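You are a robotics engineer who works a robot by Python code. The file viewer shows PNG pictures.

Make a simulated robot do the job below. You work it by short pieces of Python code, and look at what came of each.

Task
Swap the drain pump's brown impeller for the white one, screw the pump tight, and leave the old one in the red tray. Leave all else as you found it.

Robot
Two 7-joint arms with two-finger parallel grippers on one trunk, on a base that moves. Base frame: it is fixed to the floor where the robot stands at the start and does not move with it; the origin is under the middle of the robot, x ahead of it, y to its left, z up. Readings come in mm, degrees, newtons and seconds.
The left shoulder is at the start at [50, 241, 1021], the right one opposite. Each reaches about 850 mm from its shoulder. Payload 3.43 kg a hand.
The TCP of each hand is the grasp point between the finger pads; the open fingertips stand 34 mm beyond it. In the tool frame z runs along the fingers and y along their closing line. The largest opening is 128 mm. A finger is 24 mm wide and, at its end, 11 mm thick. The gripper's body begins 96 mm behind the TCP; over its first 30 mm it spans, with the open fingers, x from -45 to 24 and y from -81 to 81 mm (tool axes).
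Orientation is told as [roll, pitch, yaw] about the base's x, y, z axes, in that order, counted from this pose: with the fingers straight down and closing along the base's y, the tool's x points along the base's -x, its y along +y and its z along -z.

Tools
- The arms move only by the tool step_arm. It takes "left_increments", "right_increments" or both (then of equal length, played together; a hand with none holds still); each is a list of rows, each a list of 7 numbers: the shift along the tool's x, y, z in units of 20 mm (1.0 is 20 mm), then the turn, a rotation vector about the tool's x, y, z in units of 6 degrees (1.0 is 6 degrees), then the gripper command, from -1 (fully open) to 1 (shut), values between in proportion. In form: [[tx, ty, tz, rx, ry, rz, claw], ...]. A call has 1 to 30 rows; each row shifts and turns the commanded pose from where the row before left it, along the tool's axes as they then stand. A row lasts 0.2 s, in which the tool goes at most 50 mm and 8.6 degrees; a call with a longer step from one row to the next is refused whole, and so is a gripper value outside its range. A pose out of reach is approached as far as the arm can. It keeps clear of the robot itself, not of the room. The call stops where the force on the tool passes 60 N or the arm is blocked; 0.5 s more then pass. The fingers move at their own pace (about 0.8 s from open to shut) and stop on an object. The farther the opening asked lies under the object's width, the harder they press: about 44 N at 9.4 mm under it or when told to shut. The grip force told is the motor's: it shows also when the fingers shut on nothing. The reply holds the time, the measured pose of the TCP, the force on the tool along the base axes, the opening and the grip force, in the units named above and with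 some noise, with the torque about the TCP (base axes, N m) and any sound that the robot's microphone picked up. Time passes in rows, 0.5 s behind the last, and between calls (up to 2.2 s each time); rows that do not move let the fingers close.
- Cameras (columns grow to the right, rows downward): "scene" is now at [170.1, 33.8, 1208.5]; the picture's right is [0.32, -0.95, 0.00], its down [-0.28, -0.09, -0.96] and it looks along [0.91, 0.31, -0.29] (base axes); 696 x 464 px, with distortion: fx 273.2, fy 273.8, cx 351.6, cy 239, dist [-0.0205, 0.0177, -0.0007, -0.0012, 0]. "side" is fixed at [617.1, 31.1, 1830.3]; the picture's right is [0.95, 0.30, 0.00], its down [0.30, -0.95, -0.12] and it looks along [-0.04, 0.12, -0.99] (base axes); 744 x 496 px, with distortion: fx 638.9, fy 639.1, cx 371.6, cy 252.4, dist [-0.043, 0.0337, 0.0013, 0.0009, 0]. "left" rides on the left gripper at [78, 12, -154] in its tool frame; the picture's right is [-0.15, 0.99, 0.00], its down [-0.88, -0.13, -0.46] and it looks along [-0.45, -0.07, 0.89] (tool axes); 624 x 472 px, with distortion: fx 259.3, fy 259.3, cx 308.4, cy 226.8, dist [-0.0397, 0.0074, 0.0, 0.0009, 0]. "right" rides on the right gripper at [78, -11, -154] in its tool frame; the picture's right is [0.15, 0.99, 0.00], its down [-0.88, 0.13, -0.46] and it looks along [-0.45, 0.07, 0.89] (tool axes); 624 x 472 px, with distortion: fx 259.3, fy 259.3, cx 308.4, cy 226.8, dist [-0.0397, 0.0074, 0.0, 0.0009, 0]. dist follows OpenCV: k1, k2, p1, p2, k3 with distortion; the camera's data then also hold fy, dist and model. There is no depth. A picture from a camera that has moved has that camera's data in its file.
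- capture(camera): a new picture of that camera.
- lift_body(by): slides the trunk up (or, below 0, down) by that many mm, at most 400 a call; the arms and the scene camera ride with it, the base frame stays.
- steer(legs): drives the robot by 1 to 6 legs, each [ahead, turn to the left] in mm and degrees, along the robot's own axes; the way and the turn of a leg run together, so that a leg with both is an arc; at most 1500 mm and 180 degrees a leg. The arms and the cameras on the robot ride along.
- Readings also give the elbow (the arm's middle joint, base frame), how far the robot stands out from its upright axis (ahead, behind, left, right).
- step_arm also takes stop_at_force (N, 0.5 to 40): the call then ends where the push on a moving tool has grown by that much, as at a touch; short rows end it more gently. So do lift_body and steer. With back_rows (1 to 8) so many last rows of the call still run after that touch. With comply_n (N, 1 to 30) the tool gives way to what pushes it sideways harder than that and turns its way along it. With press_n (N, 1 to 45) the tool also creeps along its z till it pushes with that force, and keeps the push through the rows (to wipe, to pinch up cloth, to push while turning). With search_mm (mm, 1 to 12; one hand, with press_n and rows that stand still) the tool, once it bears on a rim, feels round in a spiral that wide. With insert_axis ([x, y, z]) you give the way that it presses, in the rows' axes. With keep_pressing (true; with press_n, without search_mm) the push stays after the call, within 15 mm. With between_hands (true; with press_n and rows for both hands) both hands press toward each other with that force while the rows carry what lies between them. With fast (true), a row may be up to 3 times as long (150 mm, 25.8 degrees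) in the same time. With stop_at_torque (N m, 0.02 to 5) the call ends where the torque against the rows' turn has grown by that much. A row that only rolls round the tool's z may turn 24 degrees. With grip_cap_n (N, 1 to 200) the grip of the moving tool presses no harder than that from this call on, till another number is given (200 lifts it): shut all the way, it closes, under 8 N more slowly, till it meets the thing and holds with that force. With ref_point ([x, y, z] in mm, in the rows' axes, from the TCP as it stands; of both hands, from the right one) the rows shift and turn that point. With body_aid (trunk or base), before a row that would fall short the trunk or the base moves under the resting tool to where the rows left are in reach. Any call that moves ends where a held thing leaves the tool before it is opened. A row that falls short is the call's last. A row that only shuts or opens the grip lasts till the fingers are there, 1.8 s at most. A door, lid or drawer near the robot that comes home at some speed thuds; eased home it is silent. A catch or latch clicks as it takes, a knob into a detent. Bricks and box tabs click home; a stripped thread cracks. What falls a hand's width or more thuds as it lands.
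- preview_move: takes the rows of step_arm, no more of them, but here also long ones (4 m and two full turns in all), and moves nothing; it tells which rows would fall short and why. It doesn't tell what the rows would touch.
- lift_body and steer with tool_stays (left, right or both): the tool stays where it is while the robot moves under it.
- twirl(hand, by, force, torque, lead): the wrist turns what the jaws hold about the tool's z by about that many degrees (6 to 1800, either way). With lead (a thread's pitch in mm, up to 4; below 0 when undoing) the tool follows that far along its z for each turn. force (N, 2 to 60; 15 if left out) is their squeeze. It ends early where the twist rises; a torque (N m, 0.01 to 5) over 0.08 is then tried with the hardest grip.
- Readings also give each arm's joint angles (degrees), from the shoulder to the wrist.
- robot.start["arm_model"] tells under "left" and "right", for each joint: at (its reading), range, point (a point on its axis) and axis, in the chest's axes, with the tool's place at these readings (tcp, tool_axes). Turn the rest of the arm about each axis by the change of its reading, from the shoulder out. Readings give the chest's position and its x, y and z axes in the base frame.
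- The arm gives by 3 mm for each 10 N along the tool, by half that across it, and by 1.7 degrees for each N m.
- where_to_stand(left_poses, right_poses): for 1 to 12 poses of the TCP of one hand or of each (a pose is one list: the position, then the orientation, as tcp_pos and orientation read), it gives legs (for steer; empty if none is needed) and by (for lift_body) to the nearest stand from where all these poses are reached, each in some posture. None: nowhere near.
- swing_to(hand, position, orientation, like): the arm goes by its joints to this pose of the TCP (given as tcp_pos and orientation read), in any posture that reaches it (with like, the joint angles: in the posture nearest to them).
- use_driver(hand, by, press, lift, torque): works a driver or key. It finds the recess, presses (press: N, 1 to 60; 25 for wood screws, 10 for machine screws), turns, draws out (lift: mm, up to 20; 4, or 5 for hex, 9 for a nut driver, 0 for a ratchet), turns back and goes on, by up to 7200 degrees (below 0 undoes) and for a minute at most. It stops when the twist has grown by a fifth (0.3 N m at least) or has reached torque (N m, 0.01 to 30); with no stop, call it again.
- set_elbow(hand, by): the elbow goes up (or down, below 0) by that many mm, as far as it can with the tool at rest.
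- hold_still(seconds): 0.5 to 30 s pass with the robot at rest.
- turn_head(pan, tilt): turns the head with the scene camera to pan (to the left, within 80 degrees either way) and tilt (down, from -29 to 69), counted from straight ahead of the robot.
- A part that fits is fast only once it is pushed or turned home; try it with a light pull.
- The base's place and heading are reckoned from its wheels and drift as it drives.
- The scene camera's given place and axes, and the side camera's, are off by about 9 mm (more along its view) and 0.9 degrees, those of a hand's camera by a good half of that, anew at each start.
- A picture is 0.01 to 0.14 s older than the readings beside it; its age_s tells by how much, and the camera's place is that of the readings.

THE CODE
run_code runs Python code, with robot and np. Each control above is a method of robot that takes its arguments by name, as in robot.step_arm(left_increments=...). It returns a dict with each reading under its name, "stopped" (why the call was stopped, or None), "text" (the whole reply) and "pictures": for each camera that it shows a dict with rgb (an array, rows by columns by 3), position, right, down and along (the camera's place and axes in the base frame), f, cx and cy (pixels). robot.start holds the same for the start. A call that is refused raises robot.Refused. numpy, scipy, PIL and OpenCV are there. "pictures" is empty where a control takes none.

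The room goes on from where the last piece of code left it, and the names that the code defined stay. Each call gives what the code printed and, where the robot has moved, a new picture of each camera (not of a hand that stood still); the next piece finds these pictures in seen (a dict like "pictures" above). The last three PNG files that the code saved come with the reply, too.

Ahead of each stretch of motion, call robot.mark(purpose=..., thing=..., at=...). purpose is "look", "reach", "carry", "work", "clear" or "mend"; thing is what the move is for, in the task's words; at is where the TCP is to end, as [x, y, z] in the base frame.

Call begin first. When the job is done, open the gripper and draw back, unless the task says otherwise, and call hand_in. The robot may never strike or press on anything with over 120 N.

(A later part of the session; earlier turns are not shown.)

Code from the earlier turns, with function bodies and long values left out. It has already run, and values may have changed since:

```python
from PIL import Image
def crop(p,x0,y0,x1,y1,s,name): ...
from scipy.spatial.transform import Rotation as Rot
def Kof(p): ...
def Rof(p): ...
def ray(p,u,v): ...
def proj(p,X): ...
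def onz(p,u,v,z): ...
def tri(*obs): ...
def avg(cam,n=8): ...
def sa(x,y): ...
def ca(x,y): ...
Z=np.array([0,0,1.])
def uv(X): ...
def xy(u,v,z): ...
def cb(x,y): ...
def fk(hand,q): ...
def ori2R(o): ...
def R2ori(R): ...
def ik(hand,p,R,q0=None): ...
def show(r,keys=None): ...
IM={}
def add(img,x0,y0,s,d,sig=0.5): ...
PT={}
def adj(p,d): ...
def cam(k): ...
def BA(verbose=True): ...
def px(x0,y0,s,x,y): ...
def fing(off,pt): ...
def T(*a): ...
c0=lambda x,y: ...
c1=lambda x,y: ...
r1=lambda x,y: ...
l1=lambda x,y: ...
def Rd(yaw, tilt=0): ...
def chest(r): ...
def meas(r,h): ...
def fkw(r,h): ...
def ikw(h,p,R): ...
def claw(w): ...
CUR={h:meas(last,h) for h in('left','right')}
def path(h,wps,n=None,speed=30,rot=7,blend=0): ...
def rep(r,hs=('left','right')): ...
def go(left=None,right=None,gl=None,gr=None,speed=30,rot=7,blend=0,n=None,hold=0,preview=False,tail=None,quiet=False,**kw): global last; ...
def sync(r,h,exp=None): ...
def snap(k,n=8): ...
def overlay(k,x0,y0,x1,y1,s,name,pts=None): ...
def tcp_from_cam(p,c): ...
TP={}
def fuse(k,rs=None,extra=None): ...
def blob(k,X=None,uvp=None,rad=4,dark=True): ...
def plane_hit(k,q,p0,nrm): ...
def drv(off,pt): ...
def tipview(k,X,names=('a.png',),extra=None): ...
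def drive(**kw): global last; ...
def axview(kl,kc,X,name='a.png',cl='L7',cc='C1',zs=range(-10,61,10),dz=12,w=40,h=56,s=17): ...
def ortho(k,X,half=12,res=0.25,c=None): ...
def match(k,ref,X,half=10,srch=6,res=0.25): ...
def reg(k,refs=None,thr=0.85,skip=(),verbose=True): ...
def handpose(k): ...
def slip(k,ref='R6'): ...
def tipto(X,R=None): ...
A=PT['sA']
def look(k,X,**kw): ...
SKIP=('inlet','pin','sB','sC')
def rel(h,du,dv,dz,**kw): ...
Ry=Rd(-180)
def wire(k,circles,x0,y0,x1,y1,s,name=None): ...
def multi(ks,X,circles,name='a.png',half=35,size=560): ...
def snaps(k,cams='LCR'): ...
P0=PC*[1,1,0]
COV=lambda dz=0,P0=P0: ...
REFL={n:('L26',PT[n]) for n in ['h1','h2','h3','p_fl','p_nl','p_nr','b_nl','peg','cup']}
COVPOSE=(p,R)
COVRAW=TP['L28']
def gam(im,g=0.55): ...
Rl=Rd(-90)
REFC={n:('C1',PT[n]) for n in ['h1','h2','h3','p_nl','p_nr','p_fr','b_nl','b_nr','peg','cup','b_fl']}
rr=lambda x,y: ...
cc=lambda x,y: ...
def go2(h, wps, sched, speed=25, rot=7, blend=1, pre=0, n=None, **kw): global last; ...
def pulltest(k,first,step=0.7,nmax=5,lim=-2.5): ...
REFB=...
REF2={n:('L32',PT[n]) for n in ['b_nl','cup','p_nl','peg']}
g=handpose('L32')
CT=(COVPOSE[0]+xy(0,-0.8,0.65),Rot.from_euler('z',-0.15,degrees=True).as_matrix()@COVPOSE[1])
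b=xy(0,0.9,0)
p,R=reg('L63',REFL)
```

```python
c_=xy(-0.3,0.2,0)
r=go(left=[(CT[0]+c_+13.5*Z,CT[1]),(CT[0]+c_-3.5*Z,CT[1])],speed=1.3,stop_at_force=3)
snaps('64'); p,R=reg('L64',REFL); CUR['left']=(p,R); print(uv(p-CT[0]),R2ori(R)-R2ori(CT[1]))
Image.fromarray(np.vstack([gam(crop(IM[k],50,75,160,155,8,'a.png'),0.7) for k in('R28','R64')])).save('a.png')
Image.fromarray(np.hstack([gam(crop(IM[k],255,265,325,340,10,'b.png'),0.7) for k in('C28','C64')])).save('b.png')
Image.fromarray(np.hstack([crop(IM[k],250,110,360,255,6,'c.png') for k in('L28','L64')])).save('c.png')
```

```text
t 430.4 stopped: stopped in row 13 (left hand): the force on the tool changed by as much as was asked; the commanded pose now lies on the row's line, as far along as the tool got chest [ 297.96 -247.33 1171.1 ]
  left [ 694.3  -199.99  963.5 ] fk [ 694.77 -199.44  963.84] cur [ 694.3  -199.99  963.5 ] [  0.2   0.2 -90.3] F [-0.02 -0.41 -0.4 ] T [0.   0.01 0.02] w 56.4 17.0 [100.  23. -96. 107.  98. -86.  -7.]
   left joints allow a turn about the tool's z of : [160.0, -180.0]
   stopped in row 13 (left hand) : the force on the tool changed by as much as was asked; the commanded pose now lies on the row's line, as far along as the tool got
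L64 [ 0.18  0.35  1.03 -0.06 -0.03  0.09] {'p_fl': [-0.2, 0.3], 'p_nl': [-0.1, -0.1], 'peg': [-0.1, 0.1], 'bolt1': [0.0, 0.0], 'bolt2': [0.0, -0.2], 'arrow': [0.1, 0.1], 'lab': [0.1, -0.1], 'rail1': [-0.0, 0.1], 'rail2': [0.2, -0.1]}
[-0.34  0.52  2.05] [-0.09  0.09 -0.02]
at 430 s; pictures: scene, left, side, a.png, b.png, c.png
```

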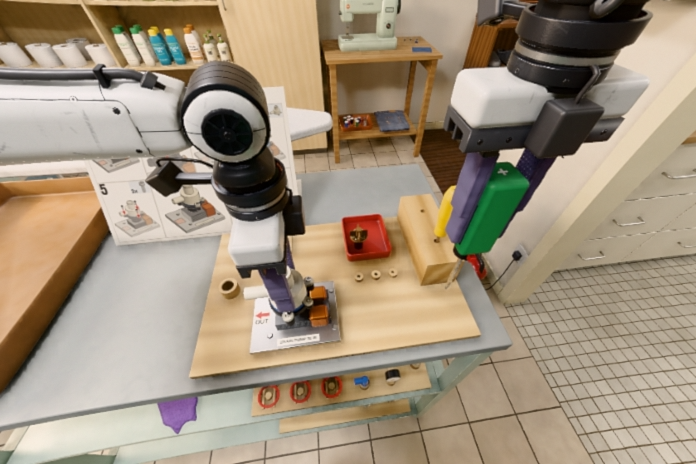

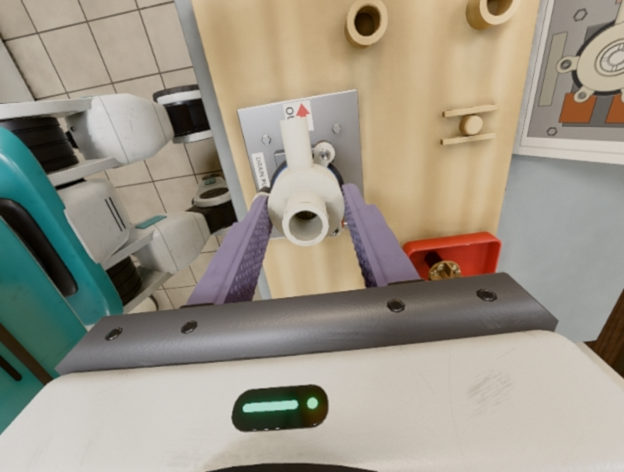

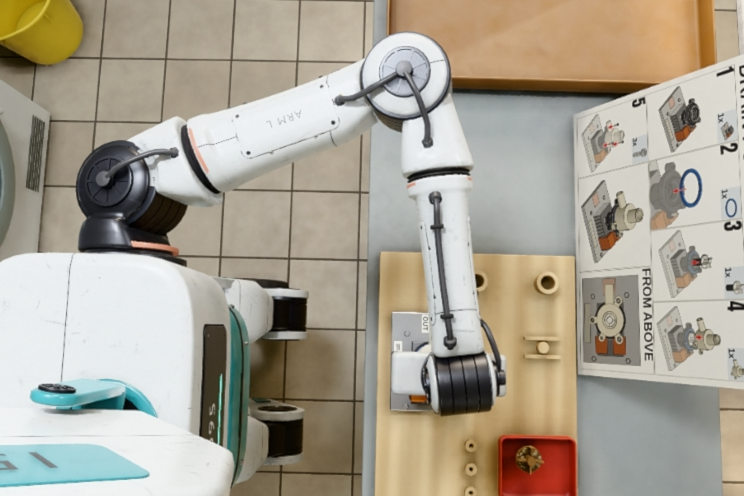

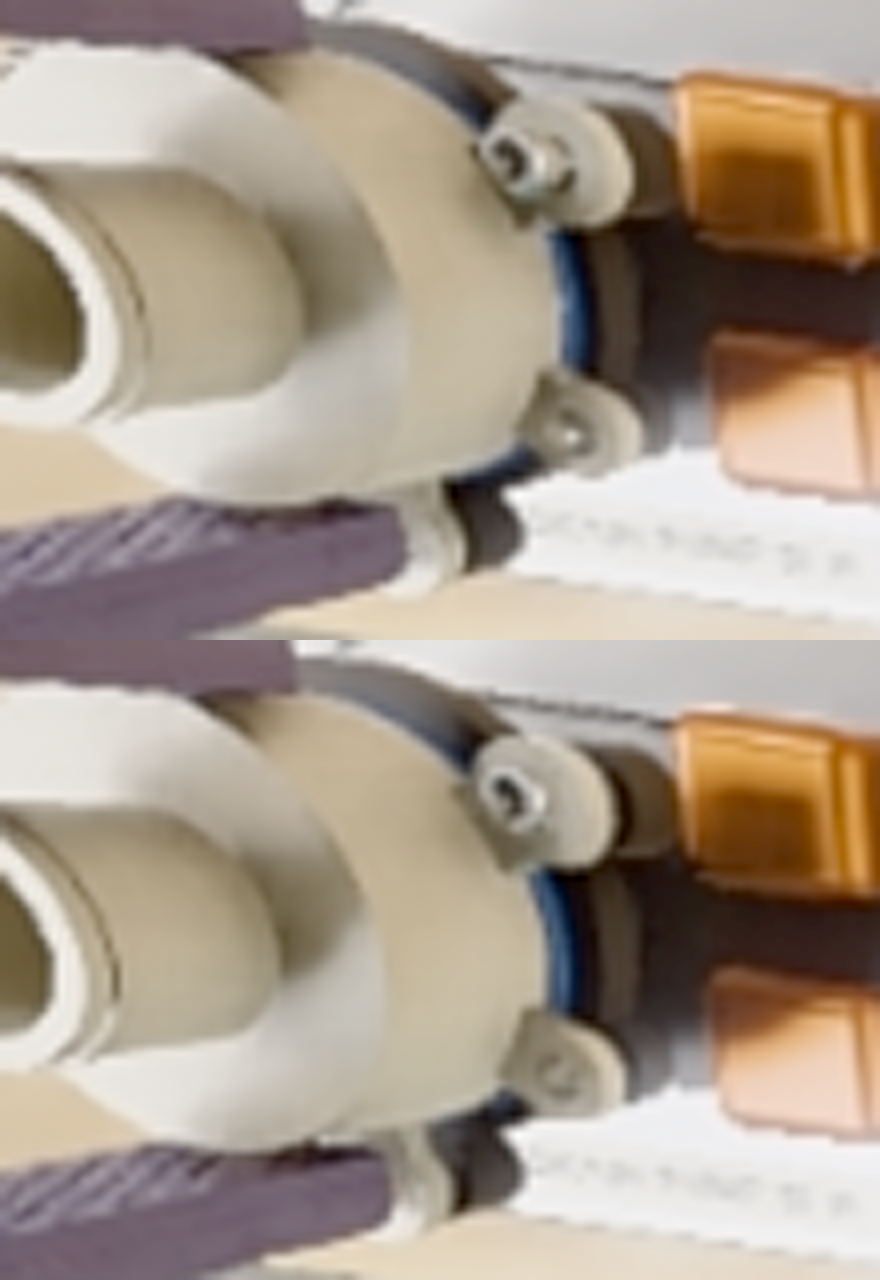

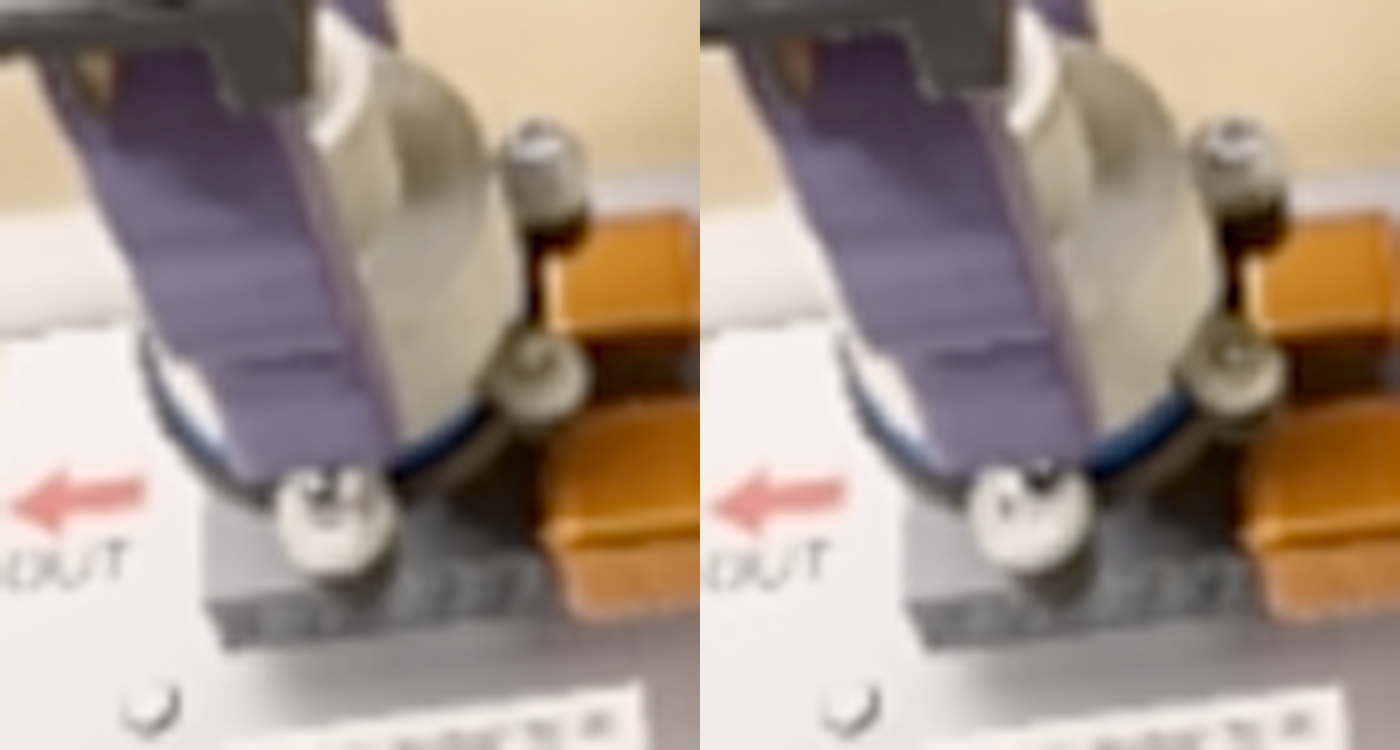

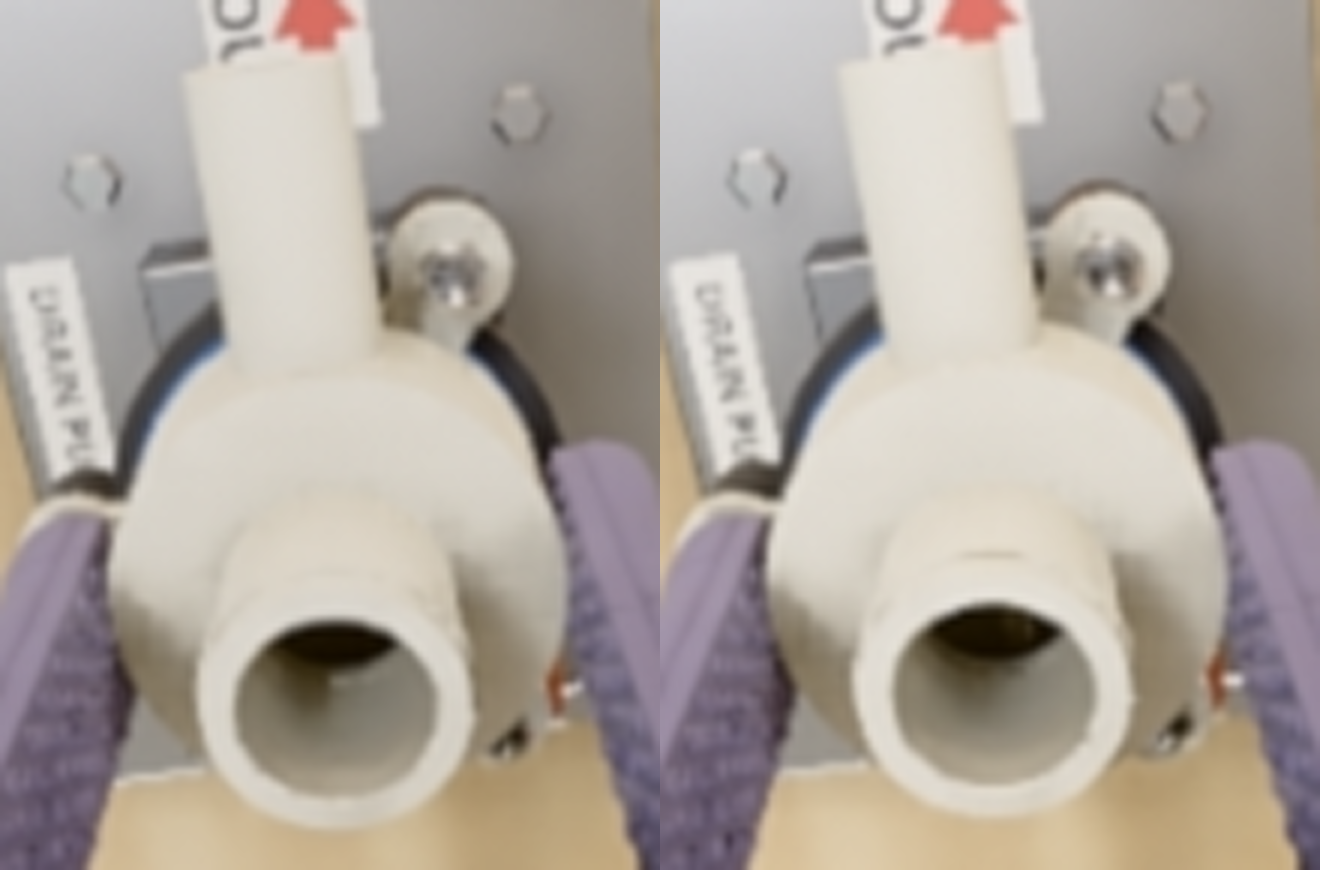

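```python
robot.mark(purpose='work',thing='pump cover',at=CT[0].tolist())
r=rel('left',0.2,-0.3,-1.5,n=2,hold=5,press_n=6)
snaps('65'); p,R=reg('L65',REFL); CUR['left']=(p,R); print(uv(p-CT[0]),R2ori(R)-R2ori(CT[1]))
def cmp(k,ref='28'):
    Image.fromarray(np.vstack([gam(crop(IM['R'+j],50,75,160,155,8,'a.png'),0.7) for j in(ref,k)])).save('a.png')
    Image.fromarray(np.hstack([gam(crop(IM['C'+j],255,265,325,340,10,'b.png'),0.7) for j in(ref,k)])).save('b.png')
    Image.fromarray(np.hstack([crop(IM['L'+j],250,110,360,255,6,'c.png') for j in(ref,k)])).save('c.png')
cmp('65')
```

```text
t 431.9 stopped: None chest [ 297.59 -247.53 1171.2 ]
  left [ 695.16 -200.25  960.7 ] fk [ 694.91 -199.77  961.09] cur [ 695.16 -200.25  960.7 ] [  0.3   0.2 -90.3] F [ 1.18 -2.34  6.3 ] T [0.04 0.06 0.02] w 56.4 17.5 [100.  23. -96. 107.  98. -86.  -7.]
   left_mean force : [1.31, -1.25, 6.08]
   right_mean force : [-0.06, 0.09, -3.58]
   left joints allow a turn about the tool's z of : [160.0, -180.0]
L65 [-0.01  0.35  0.78 -0.06 -0.03  0.05] {'p_fl': [-0.3, 0.3], 'p_nl': [-0.2, -0.2], 'peg': [-0.1, 0.2], 'bolt1': [0.1, 0.0], 'bolt2': [0.1, -0.3], 'arrow': [0.1, 0.1], 'lab': [0.1, 0.0], 'rail1': [-0.0, 0.0], 'rail2': [0.3, -0.1]}
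[ 0.02  0.15 -0.83] [ 0.05  0.1  -0.04]
at 432 s; pictures: scene, side, a.png, b.png, c.png
```

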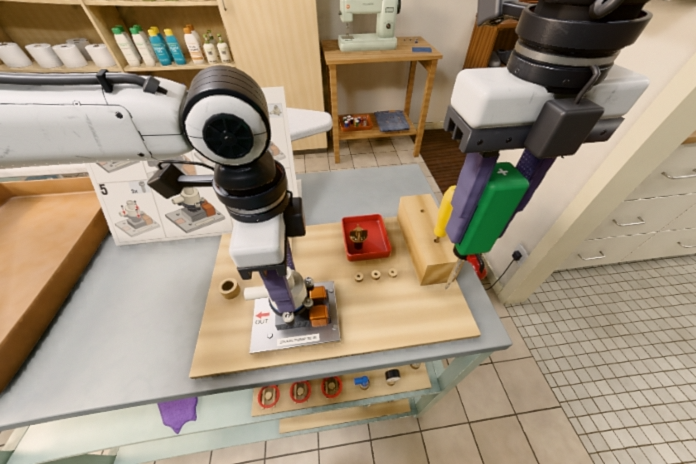

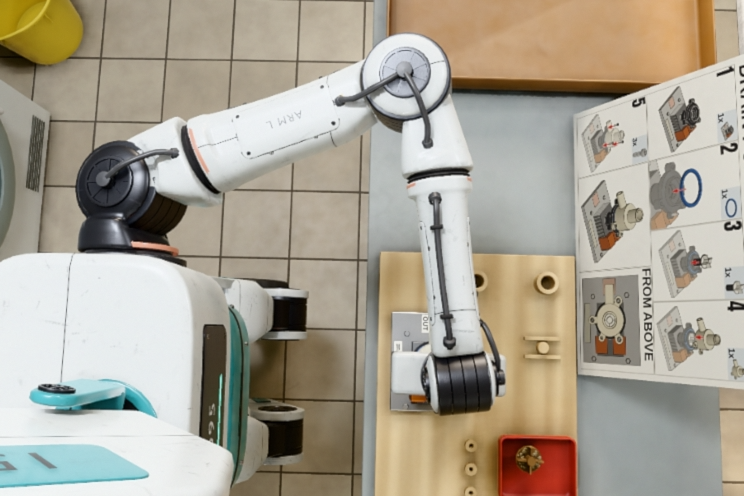

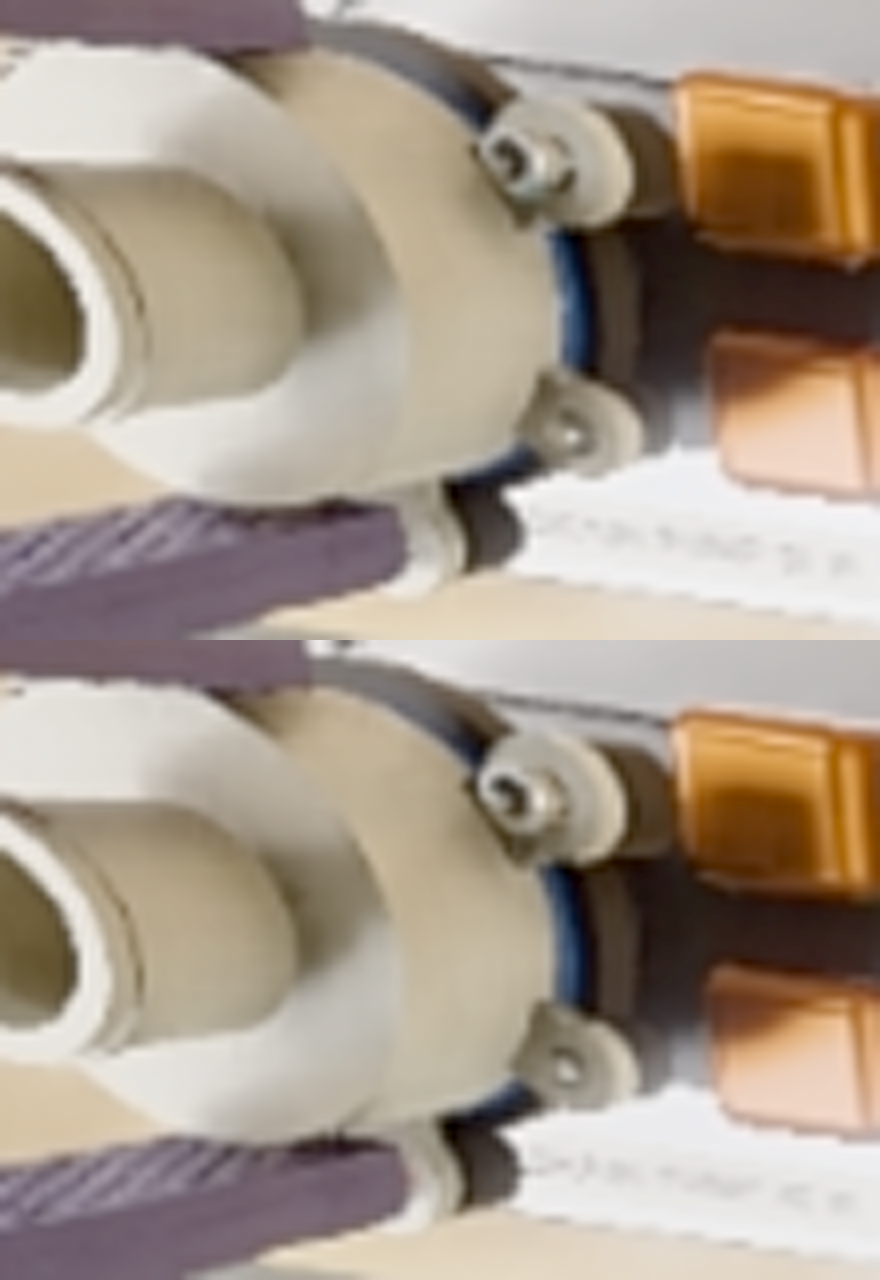

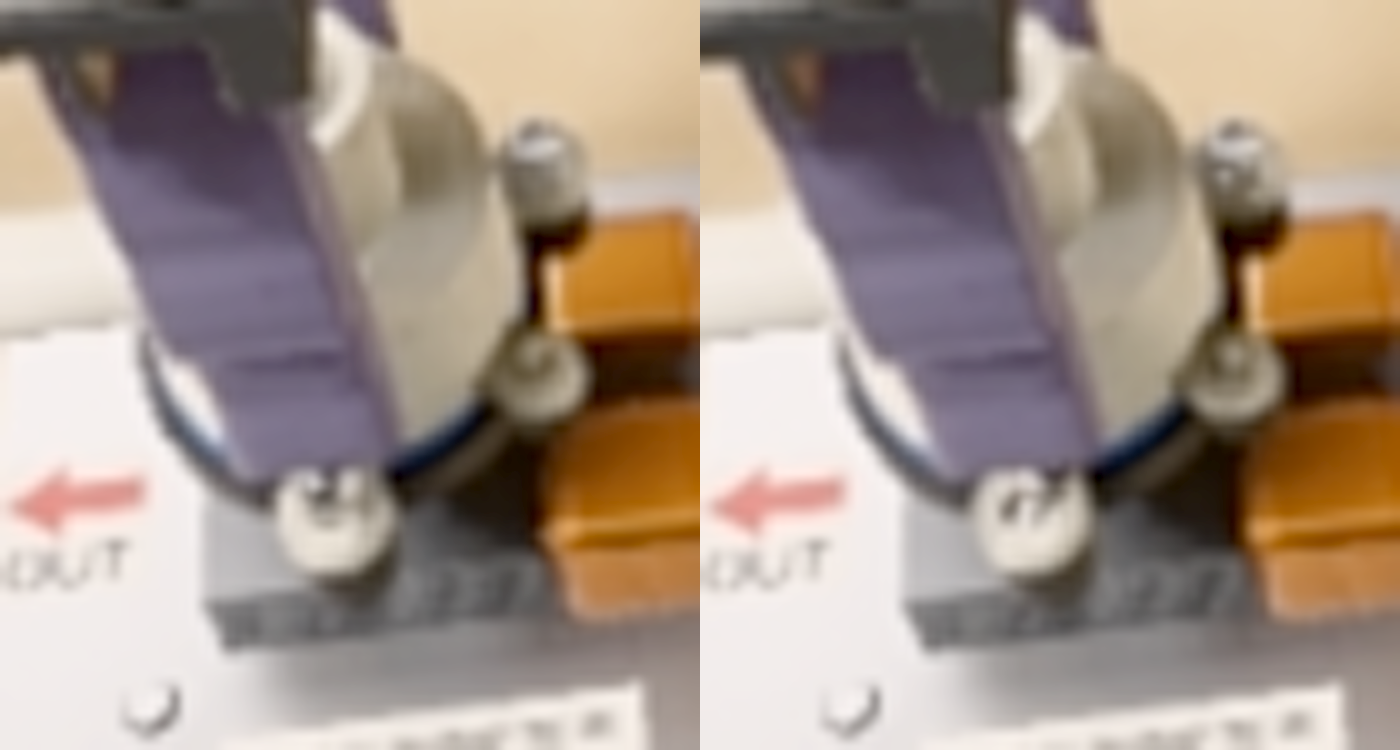

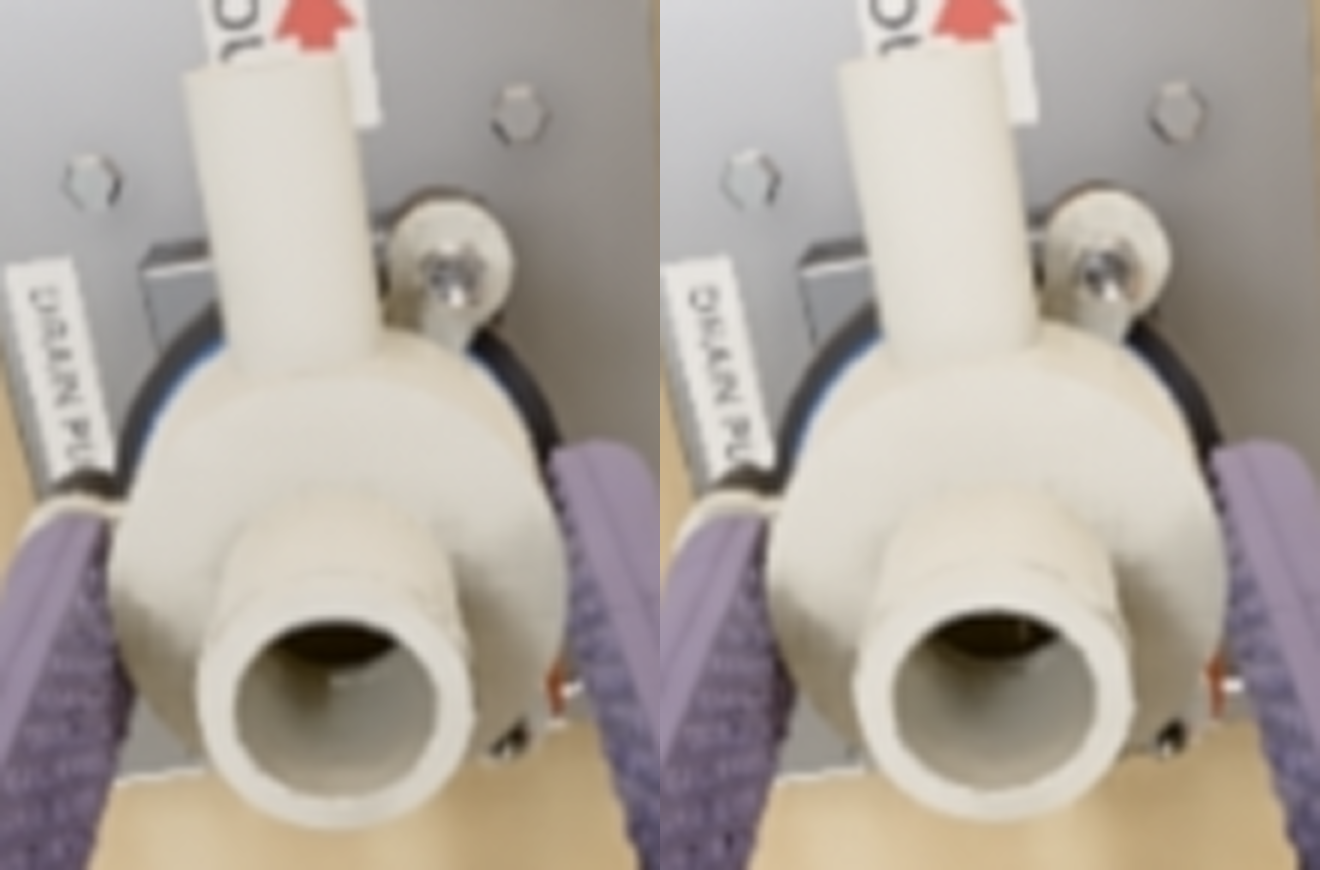

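```python
robot.mark(purpose='clear',thing='pump cover',at=xy(694.5,-200,1015).tolist())
r=go2('left',[(CUR['left'][0]+xy(0.1,-0.9,2.4),None)],{2:claw(74)},n=3,blend=0,grip_cap_n=200)
r=rel('left',0,0,52,speed=18,quiet=True)
snaps('66'); p,R=reg('L66',REFL); CUR['left']=TP['L66']; reg('R66',REFB,thr=0.8,skip=('bA','bC')); reg('C66',REFC,verbose=False)
reg('R26',REFB,thr=0.8,skip=('bA','bC'))
HS=[(PT[n]+4*Z,4) for n in('sA','sB','sC')]
multi(['L26','L66','R26','R66'],P0+915*Z,[(X,0.01) for X,_ in HS],half=50,size=700)
```

```text
t 432.9 stopped: None chest [ 297.86 -247.3  1171.1 ]
  left [ 695.64 -200.39  960.4 ] fk [ 694.93 -199.85  960.56] cur [ 694.93 -201.48  961.86] [ -0.2   0.3 -90.4] F [-0.38  0.11 -0.5 ] T [0.01 0.02 0.01] w 74.4 0.0 [100.  23. -96. 106.  98. -86.  -8.]
   left joints allow a turn about the tool's z of : [160.0, -180.0]
L66 [ 0.28  0.16  2.54 -0.06  0.02  0.02] {'h1': [0.5, -0.5], 'h2': [-0.4, 0.0], 'h3': [0.1, 0.1], 'p_fl': [-0.5, 0.3], 'p_nl': [0.0, -0.2], 'p_nr': [0.1, -0.1], 'peg': [0.0, 0.0], 'bolt1': [-0.0, -0.1], 'bolt2': [0.2, -0.1], 'arrow': [0.1, 0.3], 'lab': [0.0, -0.0], 'rail1': [-0.1, 0.1], 'rail2': [0.1, -0.0]}
R66 [ 0.69  0.47 -0.18 -0.06  0.06  0.01] {'h1': [-0.0, -0.1], 'h3': [0.1, 0.0], 'pfr': [0.0, -0.1], 'pnr': [-0.1, 0.3]}
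R26 [ 0.39 -0.1  -0.16  0.02  0.02  0.05] {'h1': [0.0, -0.1], 'h3': [0.0, 0.1], 'pfr': [0.0, -0.1], 'pnr': [-0.0, 0.1]}
L26 origin 258 130 scale 7
L66 origin 257 128 scale 7
R26 origin 45 63 scale 8
R66 origin 45 63 scale 8
at 434 s; pictures: scene, left, side, a.png
```

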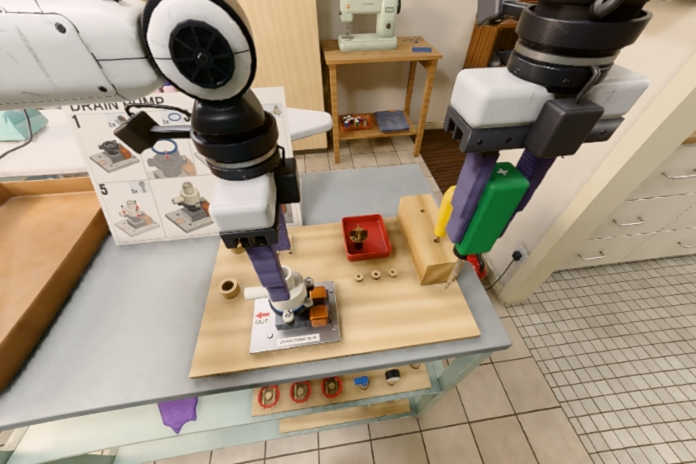

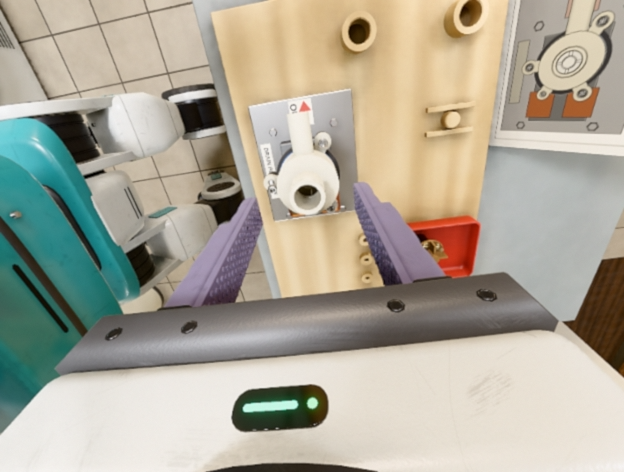

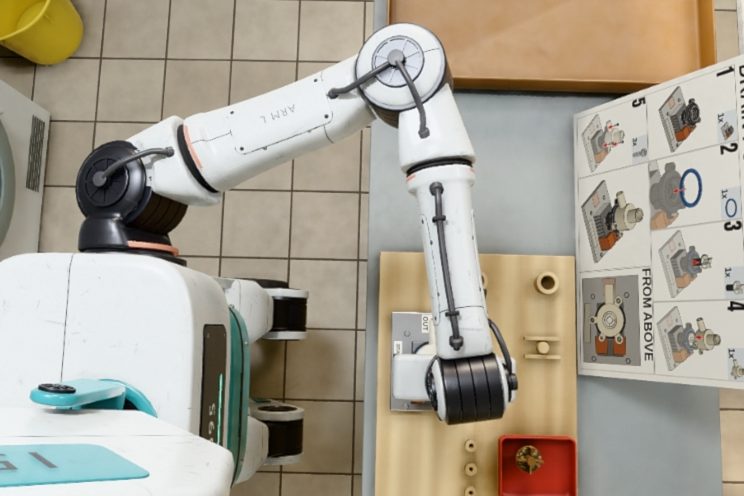

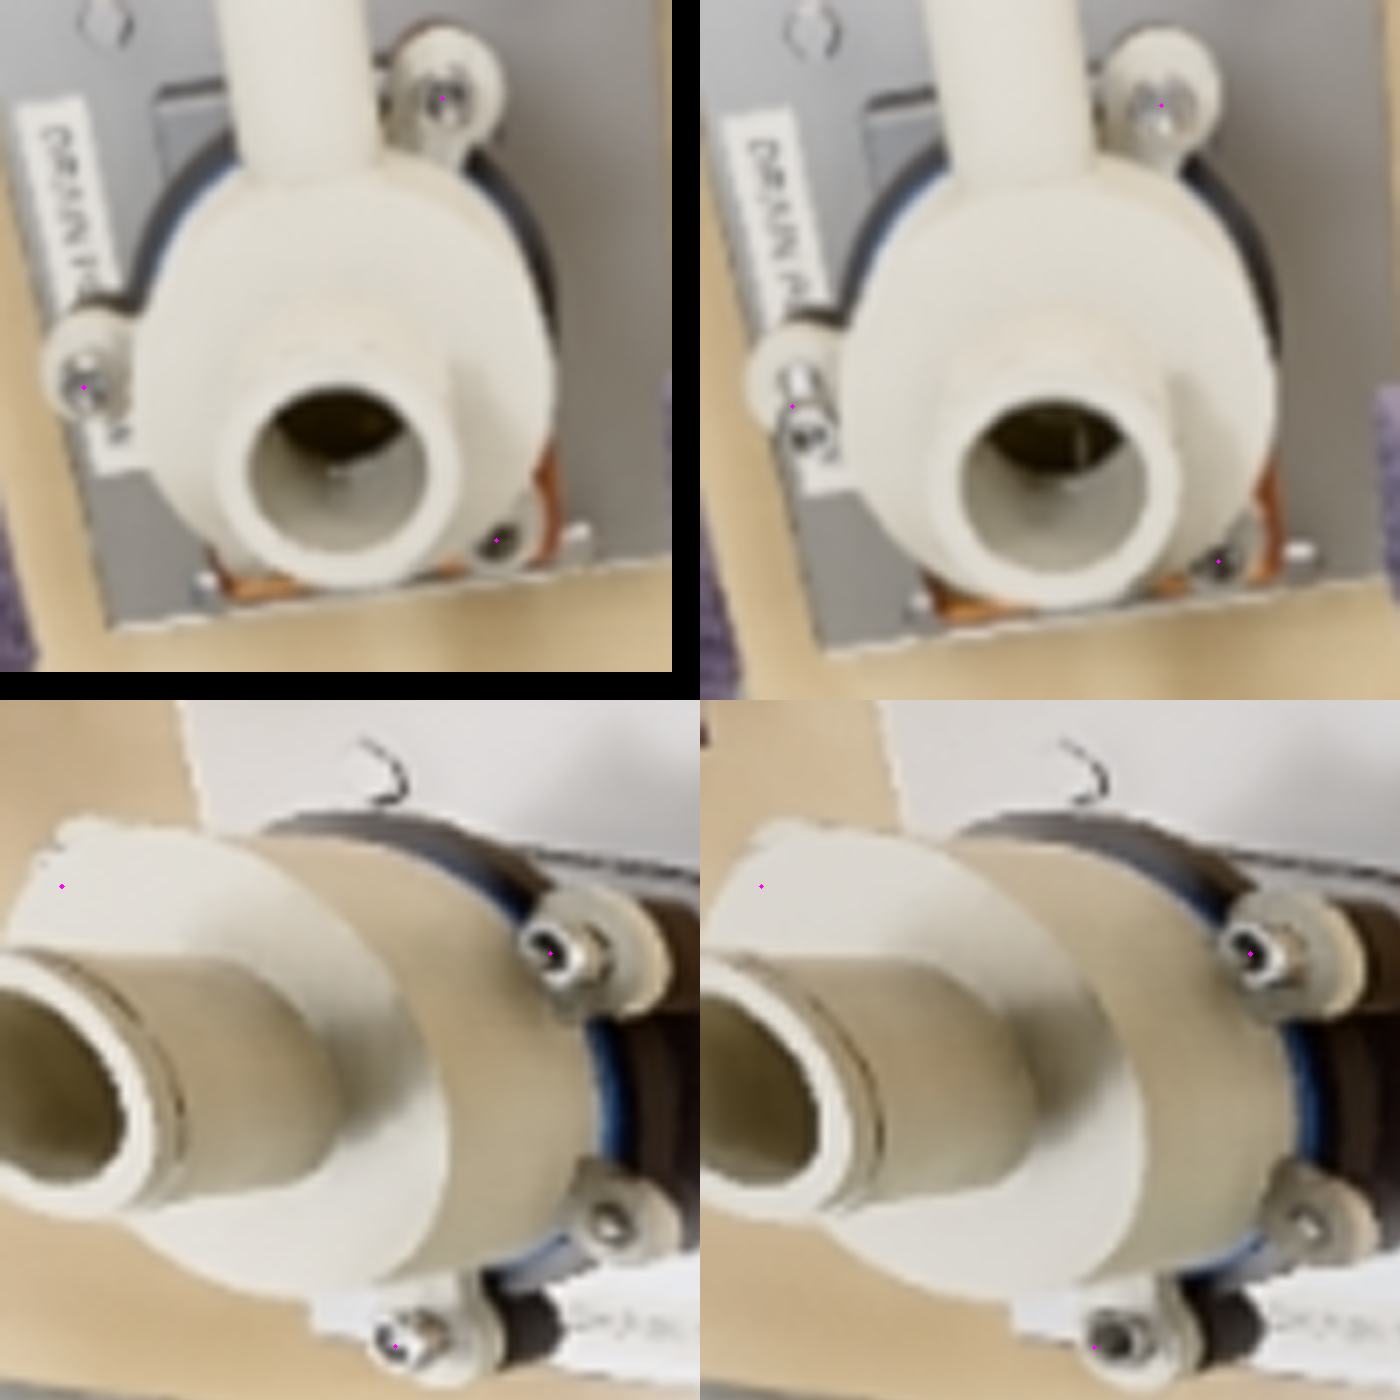

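```python
print('A head',T(('L66',px(257,128,7,808-700,436)),('R66',px(45,63,8,1116-700,1340-700))),uv(A))
CUR['right']=TP['R66']
robot.mark(purpose='reach',thing="screwdriver's direction bar",at=xy(660,-187,1059.5).tolist())
Rw=[(xy(660,-415,1095),Ry),(xy(657.5,-290,1115),Ry)]; Lw=[(xy(660,-187,1059.5),Rd(-90,60))]
go(right=Rw,left=Lw,n=12,preview=True)
r=go(right=Rw,left=Lw,n=12)
snaps('67'); p,R=reg('R67',skip=SKIP+('impd',),verbose=False); print(uv(p)); CUR['right']=(p,R)
crop(IM['L67'],200,0,440,290,4,'a.png');
```

```text
A head (array([ 658.17, -203.31,  921.28]), array([0.12, 0.12])) [ 656.59 -198.97  916.18]
12 every row is in reach
t 436.8 stopped: None chest [ 297.96 -247.33 1171.3 ]
  left [ 660.04 -186.12 1059.2 ] fk [ 660.33 -185.95 1058.59] cur [ 660.01 -186.74 1059.41] [  0.6 -59.7 -90.9] F [-0.23  0.28  0.8 ] T [-0.03 -0.04 -0.03] w 74.4 0.0 [ 74.  65. -71. 126. 124. -48. -43.]
  right [ 656.85 -290.98 1115.4 ] fk [ 657.35 -291.27 1114.63] cur [ 657.3  -290.29 1115.12] [  -0.1   -0.1 -180.1] F [ 0.15 -0.88 -2.9 ] T [ 0.03 -0.05 -0.03] w 41.7 43.7 [ 132.   20. -103.  103.  -51.   84.   77.]
   left joints allow a turn about the tool's z of : [140.0, -250.0]
   right joints allow a turn about the tool's z of : [130.0, -260.0]
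[ 657.74 -292.07 1115.82]
at 437 s; pictures: scene, right, left, side, a.png
```

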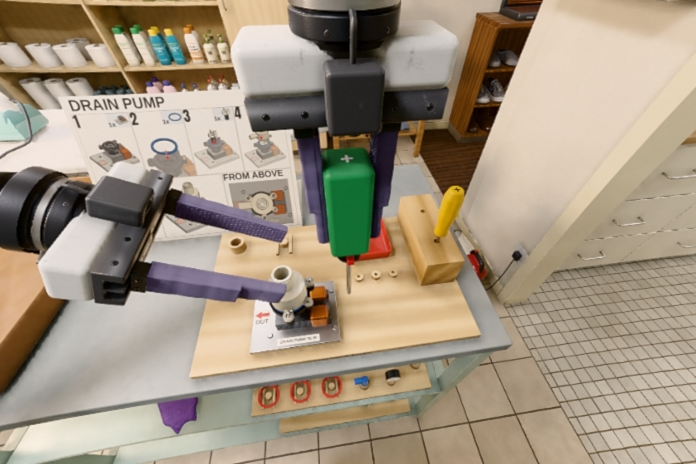

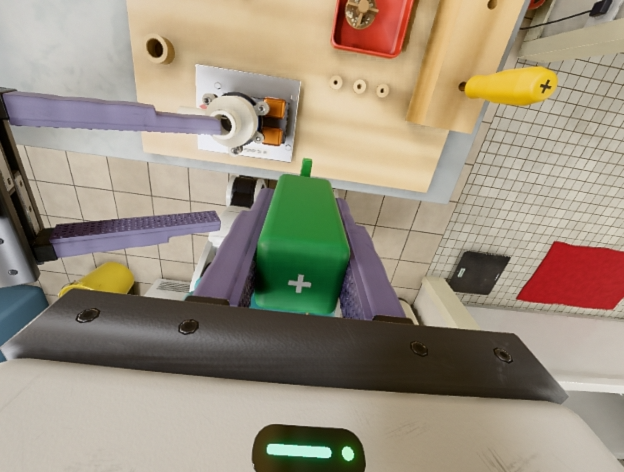

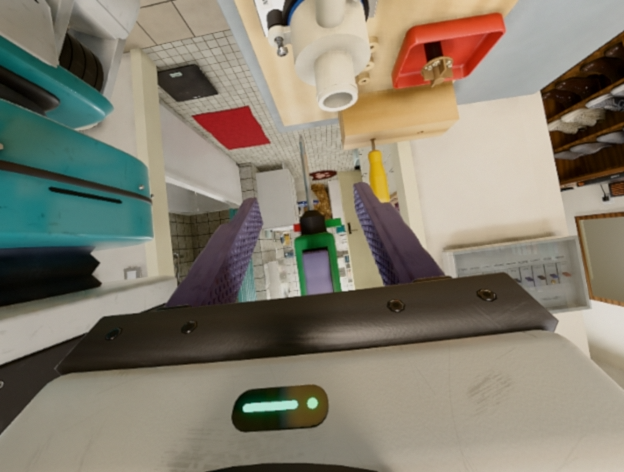

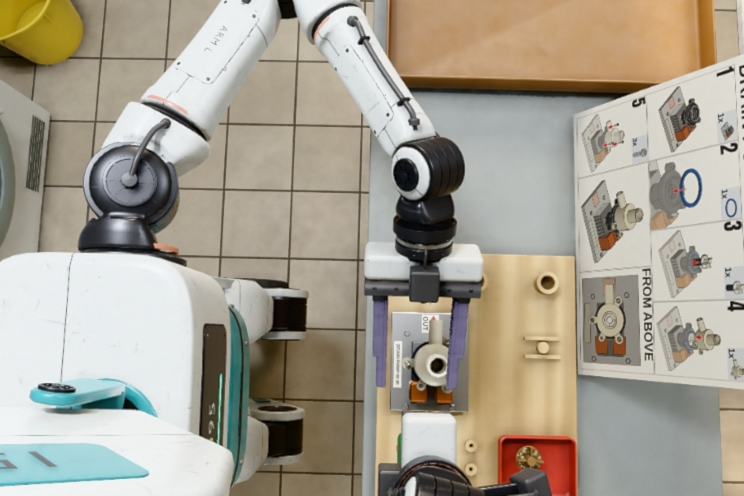

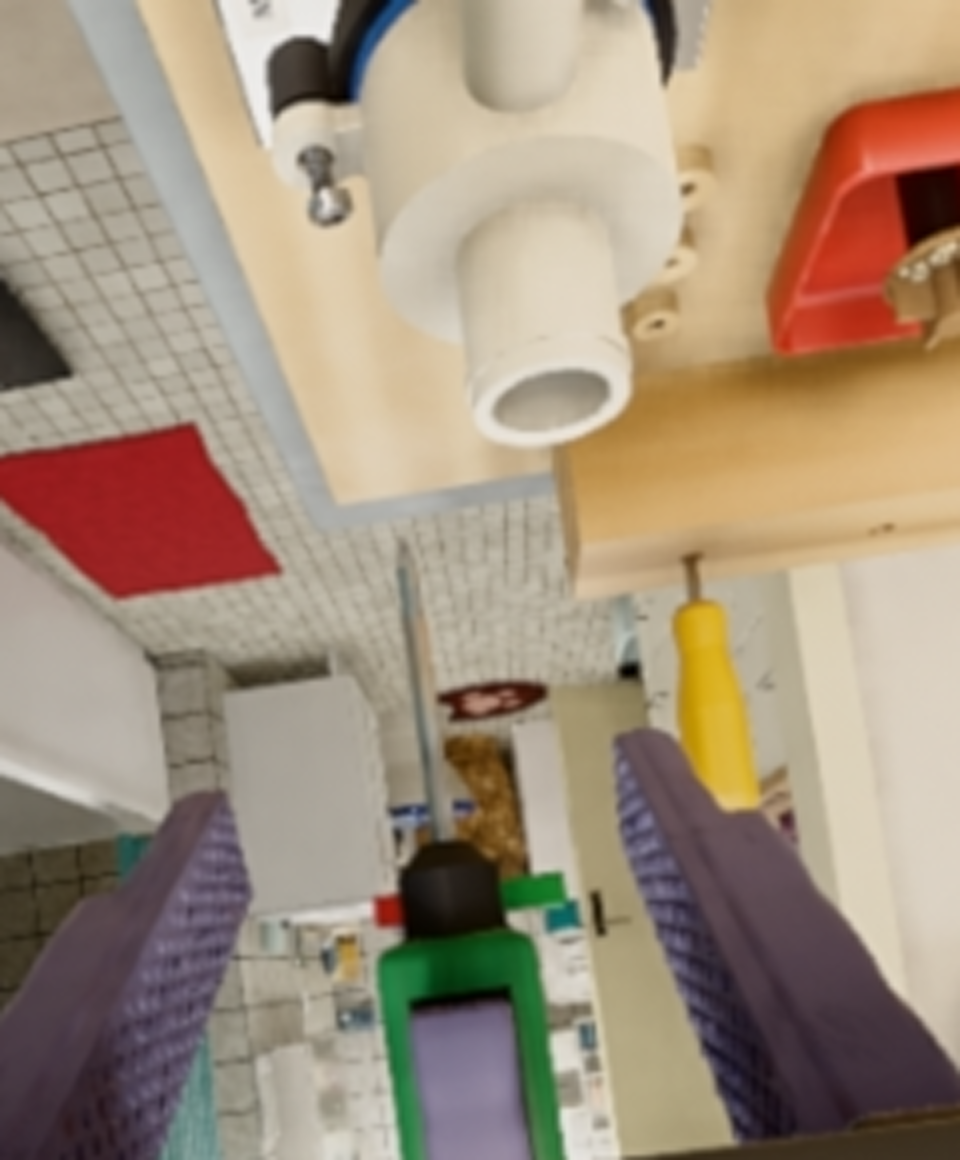

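```python
robot.mark(purpose='carry',thing='electric screwdriver',at=xy(657.8,-201,1114).tolist())
r=go(right=[(xy(657.8,-201,1114),Ry)],speed=20)
robot.mark(purpose='work',thing="screwdriver's direction bar",at=xy(641,-187,1059.5).tolist())
r=go(left=[(xy(641.2,-187,1059.5),Rd(-90,60))],speed=3,stop_at_force=7)
snaps('68'); p,R=reg('R68',skip=SKIP+('impd',),verbose=False); print(uv(p),R2ori(R)); CUR['right']=(p,R); slip('R68')
crop(IM['L68'],220,0,460,290,4,'a.png'); crop(IM['R68'],265,120,345,185,12,'b.png');
```

```text
t 438.4 stopped: None chest [ 297.89 -247.21 1171.3 ]
  right [ 656.63 -198.25 1113.8 ] fk [ 656.68 -198.23 1112.98] cur [ 657.45 -200.18 1113.94] [   0.    -0.1 -180.1] F [ 0.63  1.06 -3.7 ] T [-0.01  0.04 -0.02] w 41.7 44.0 [ 130.    3. -101.   89.  -50.   84.   80.]
   right joints allow a turn about the tool's z of : [120.0, -260.0]
t 440.5 stopped: None chest [ 298.01 -246.82 1171.2 ]
  left [ 640.79 -187.69 1059.4 ] fk [ 641.95 -187.24 1059.43] cur [ 641.08 -187.21 1059.47] [  0.4 -60.1 -90.5] F [-0.11  0.34  0.2 ] T [ 0.01 -0.01  0.01] w 74.4 0.0 [ 76.  68. -73. 130. 124. -46. -42.]
   left joints allow a turn about the tool's z of : [140.0, -250.0]
   heard : click
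[ 657.   -199.36 1113.93] [   0.02    0.04 -164.03]
slip px [[0.07, -1.42], [-0.4, 0.06], [-0.09, -1.32]]
at 440 s; pictures: scene, right, left, side, a.png, b.png
```

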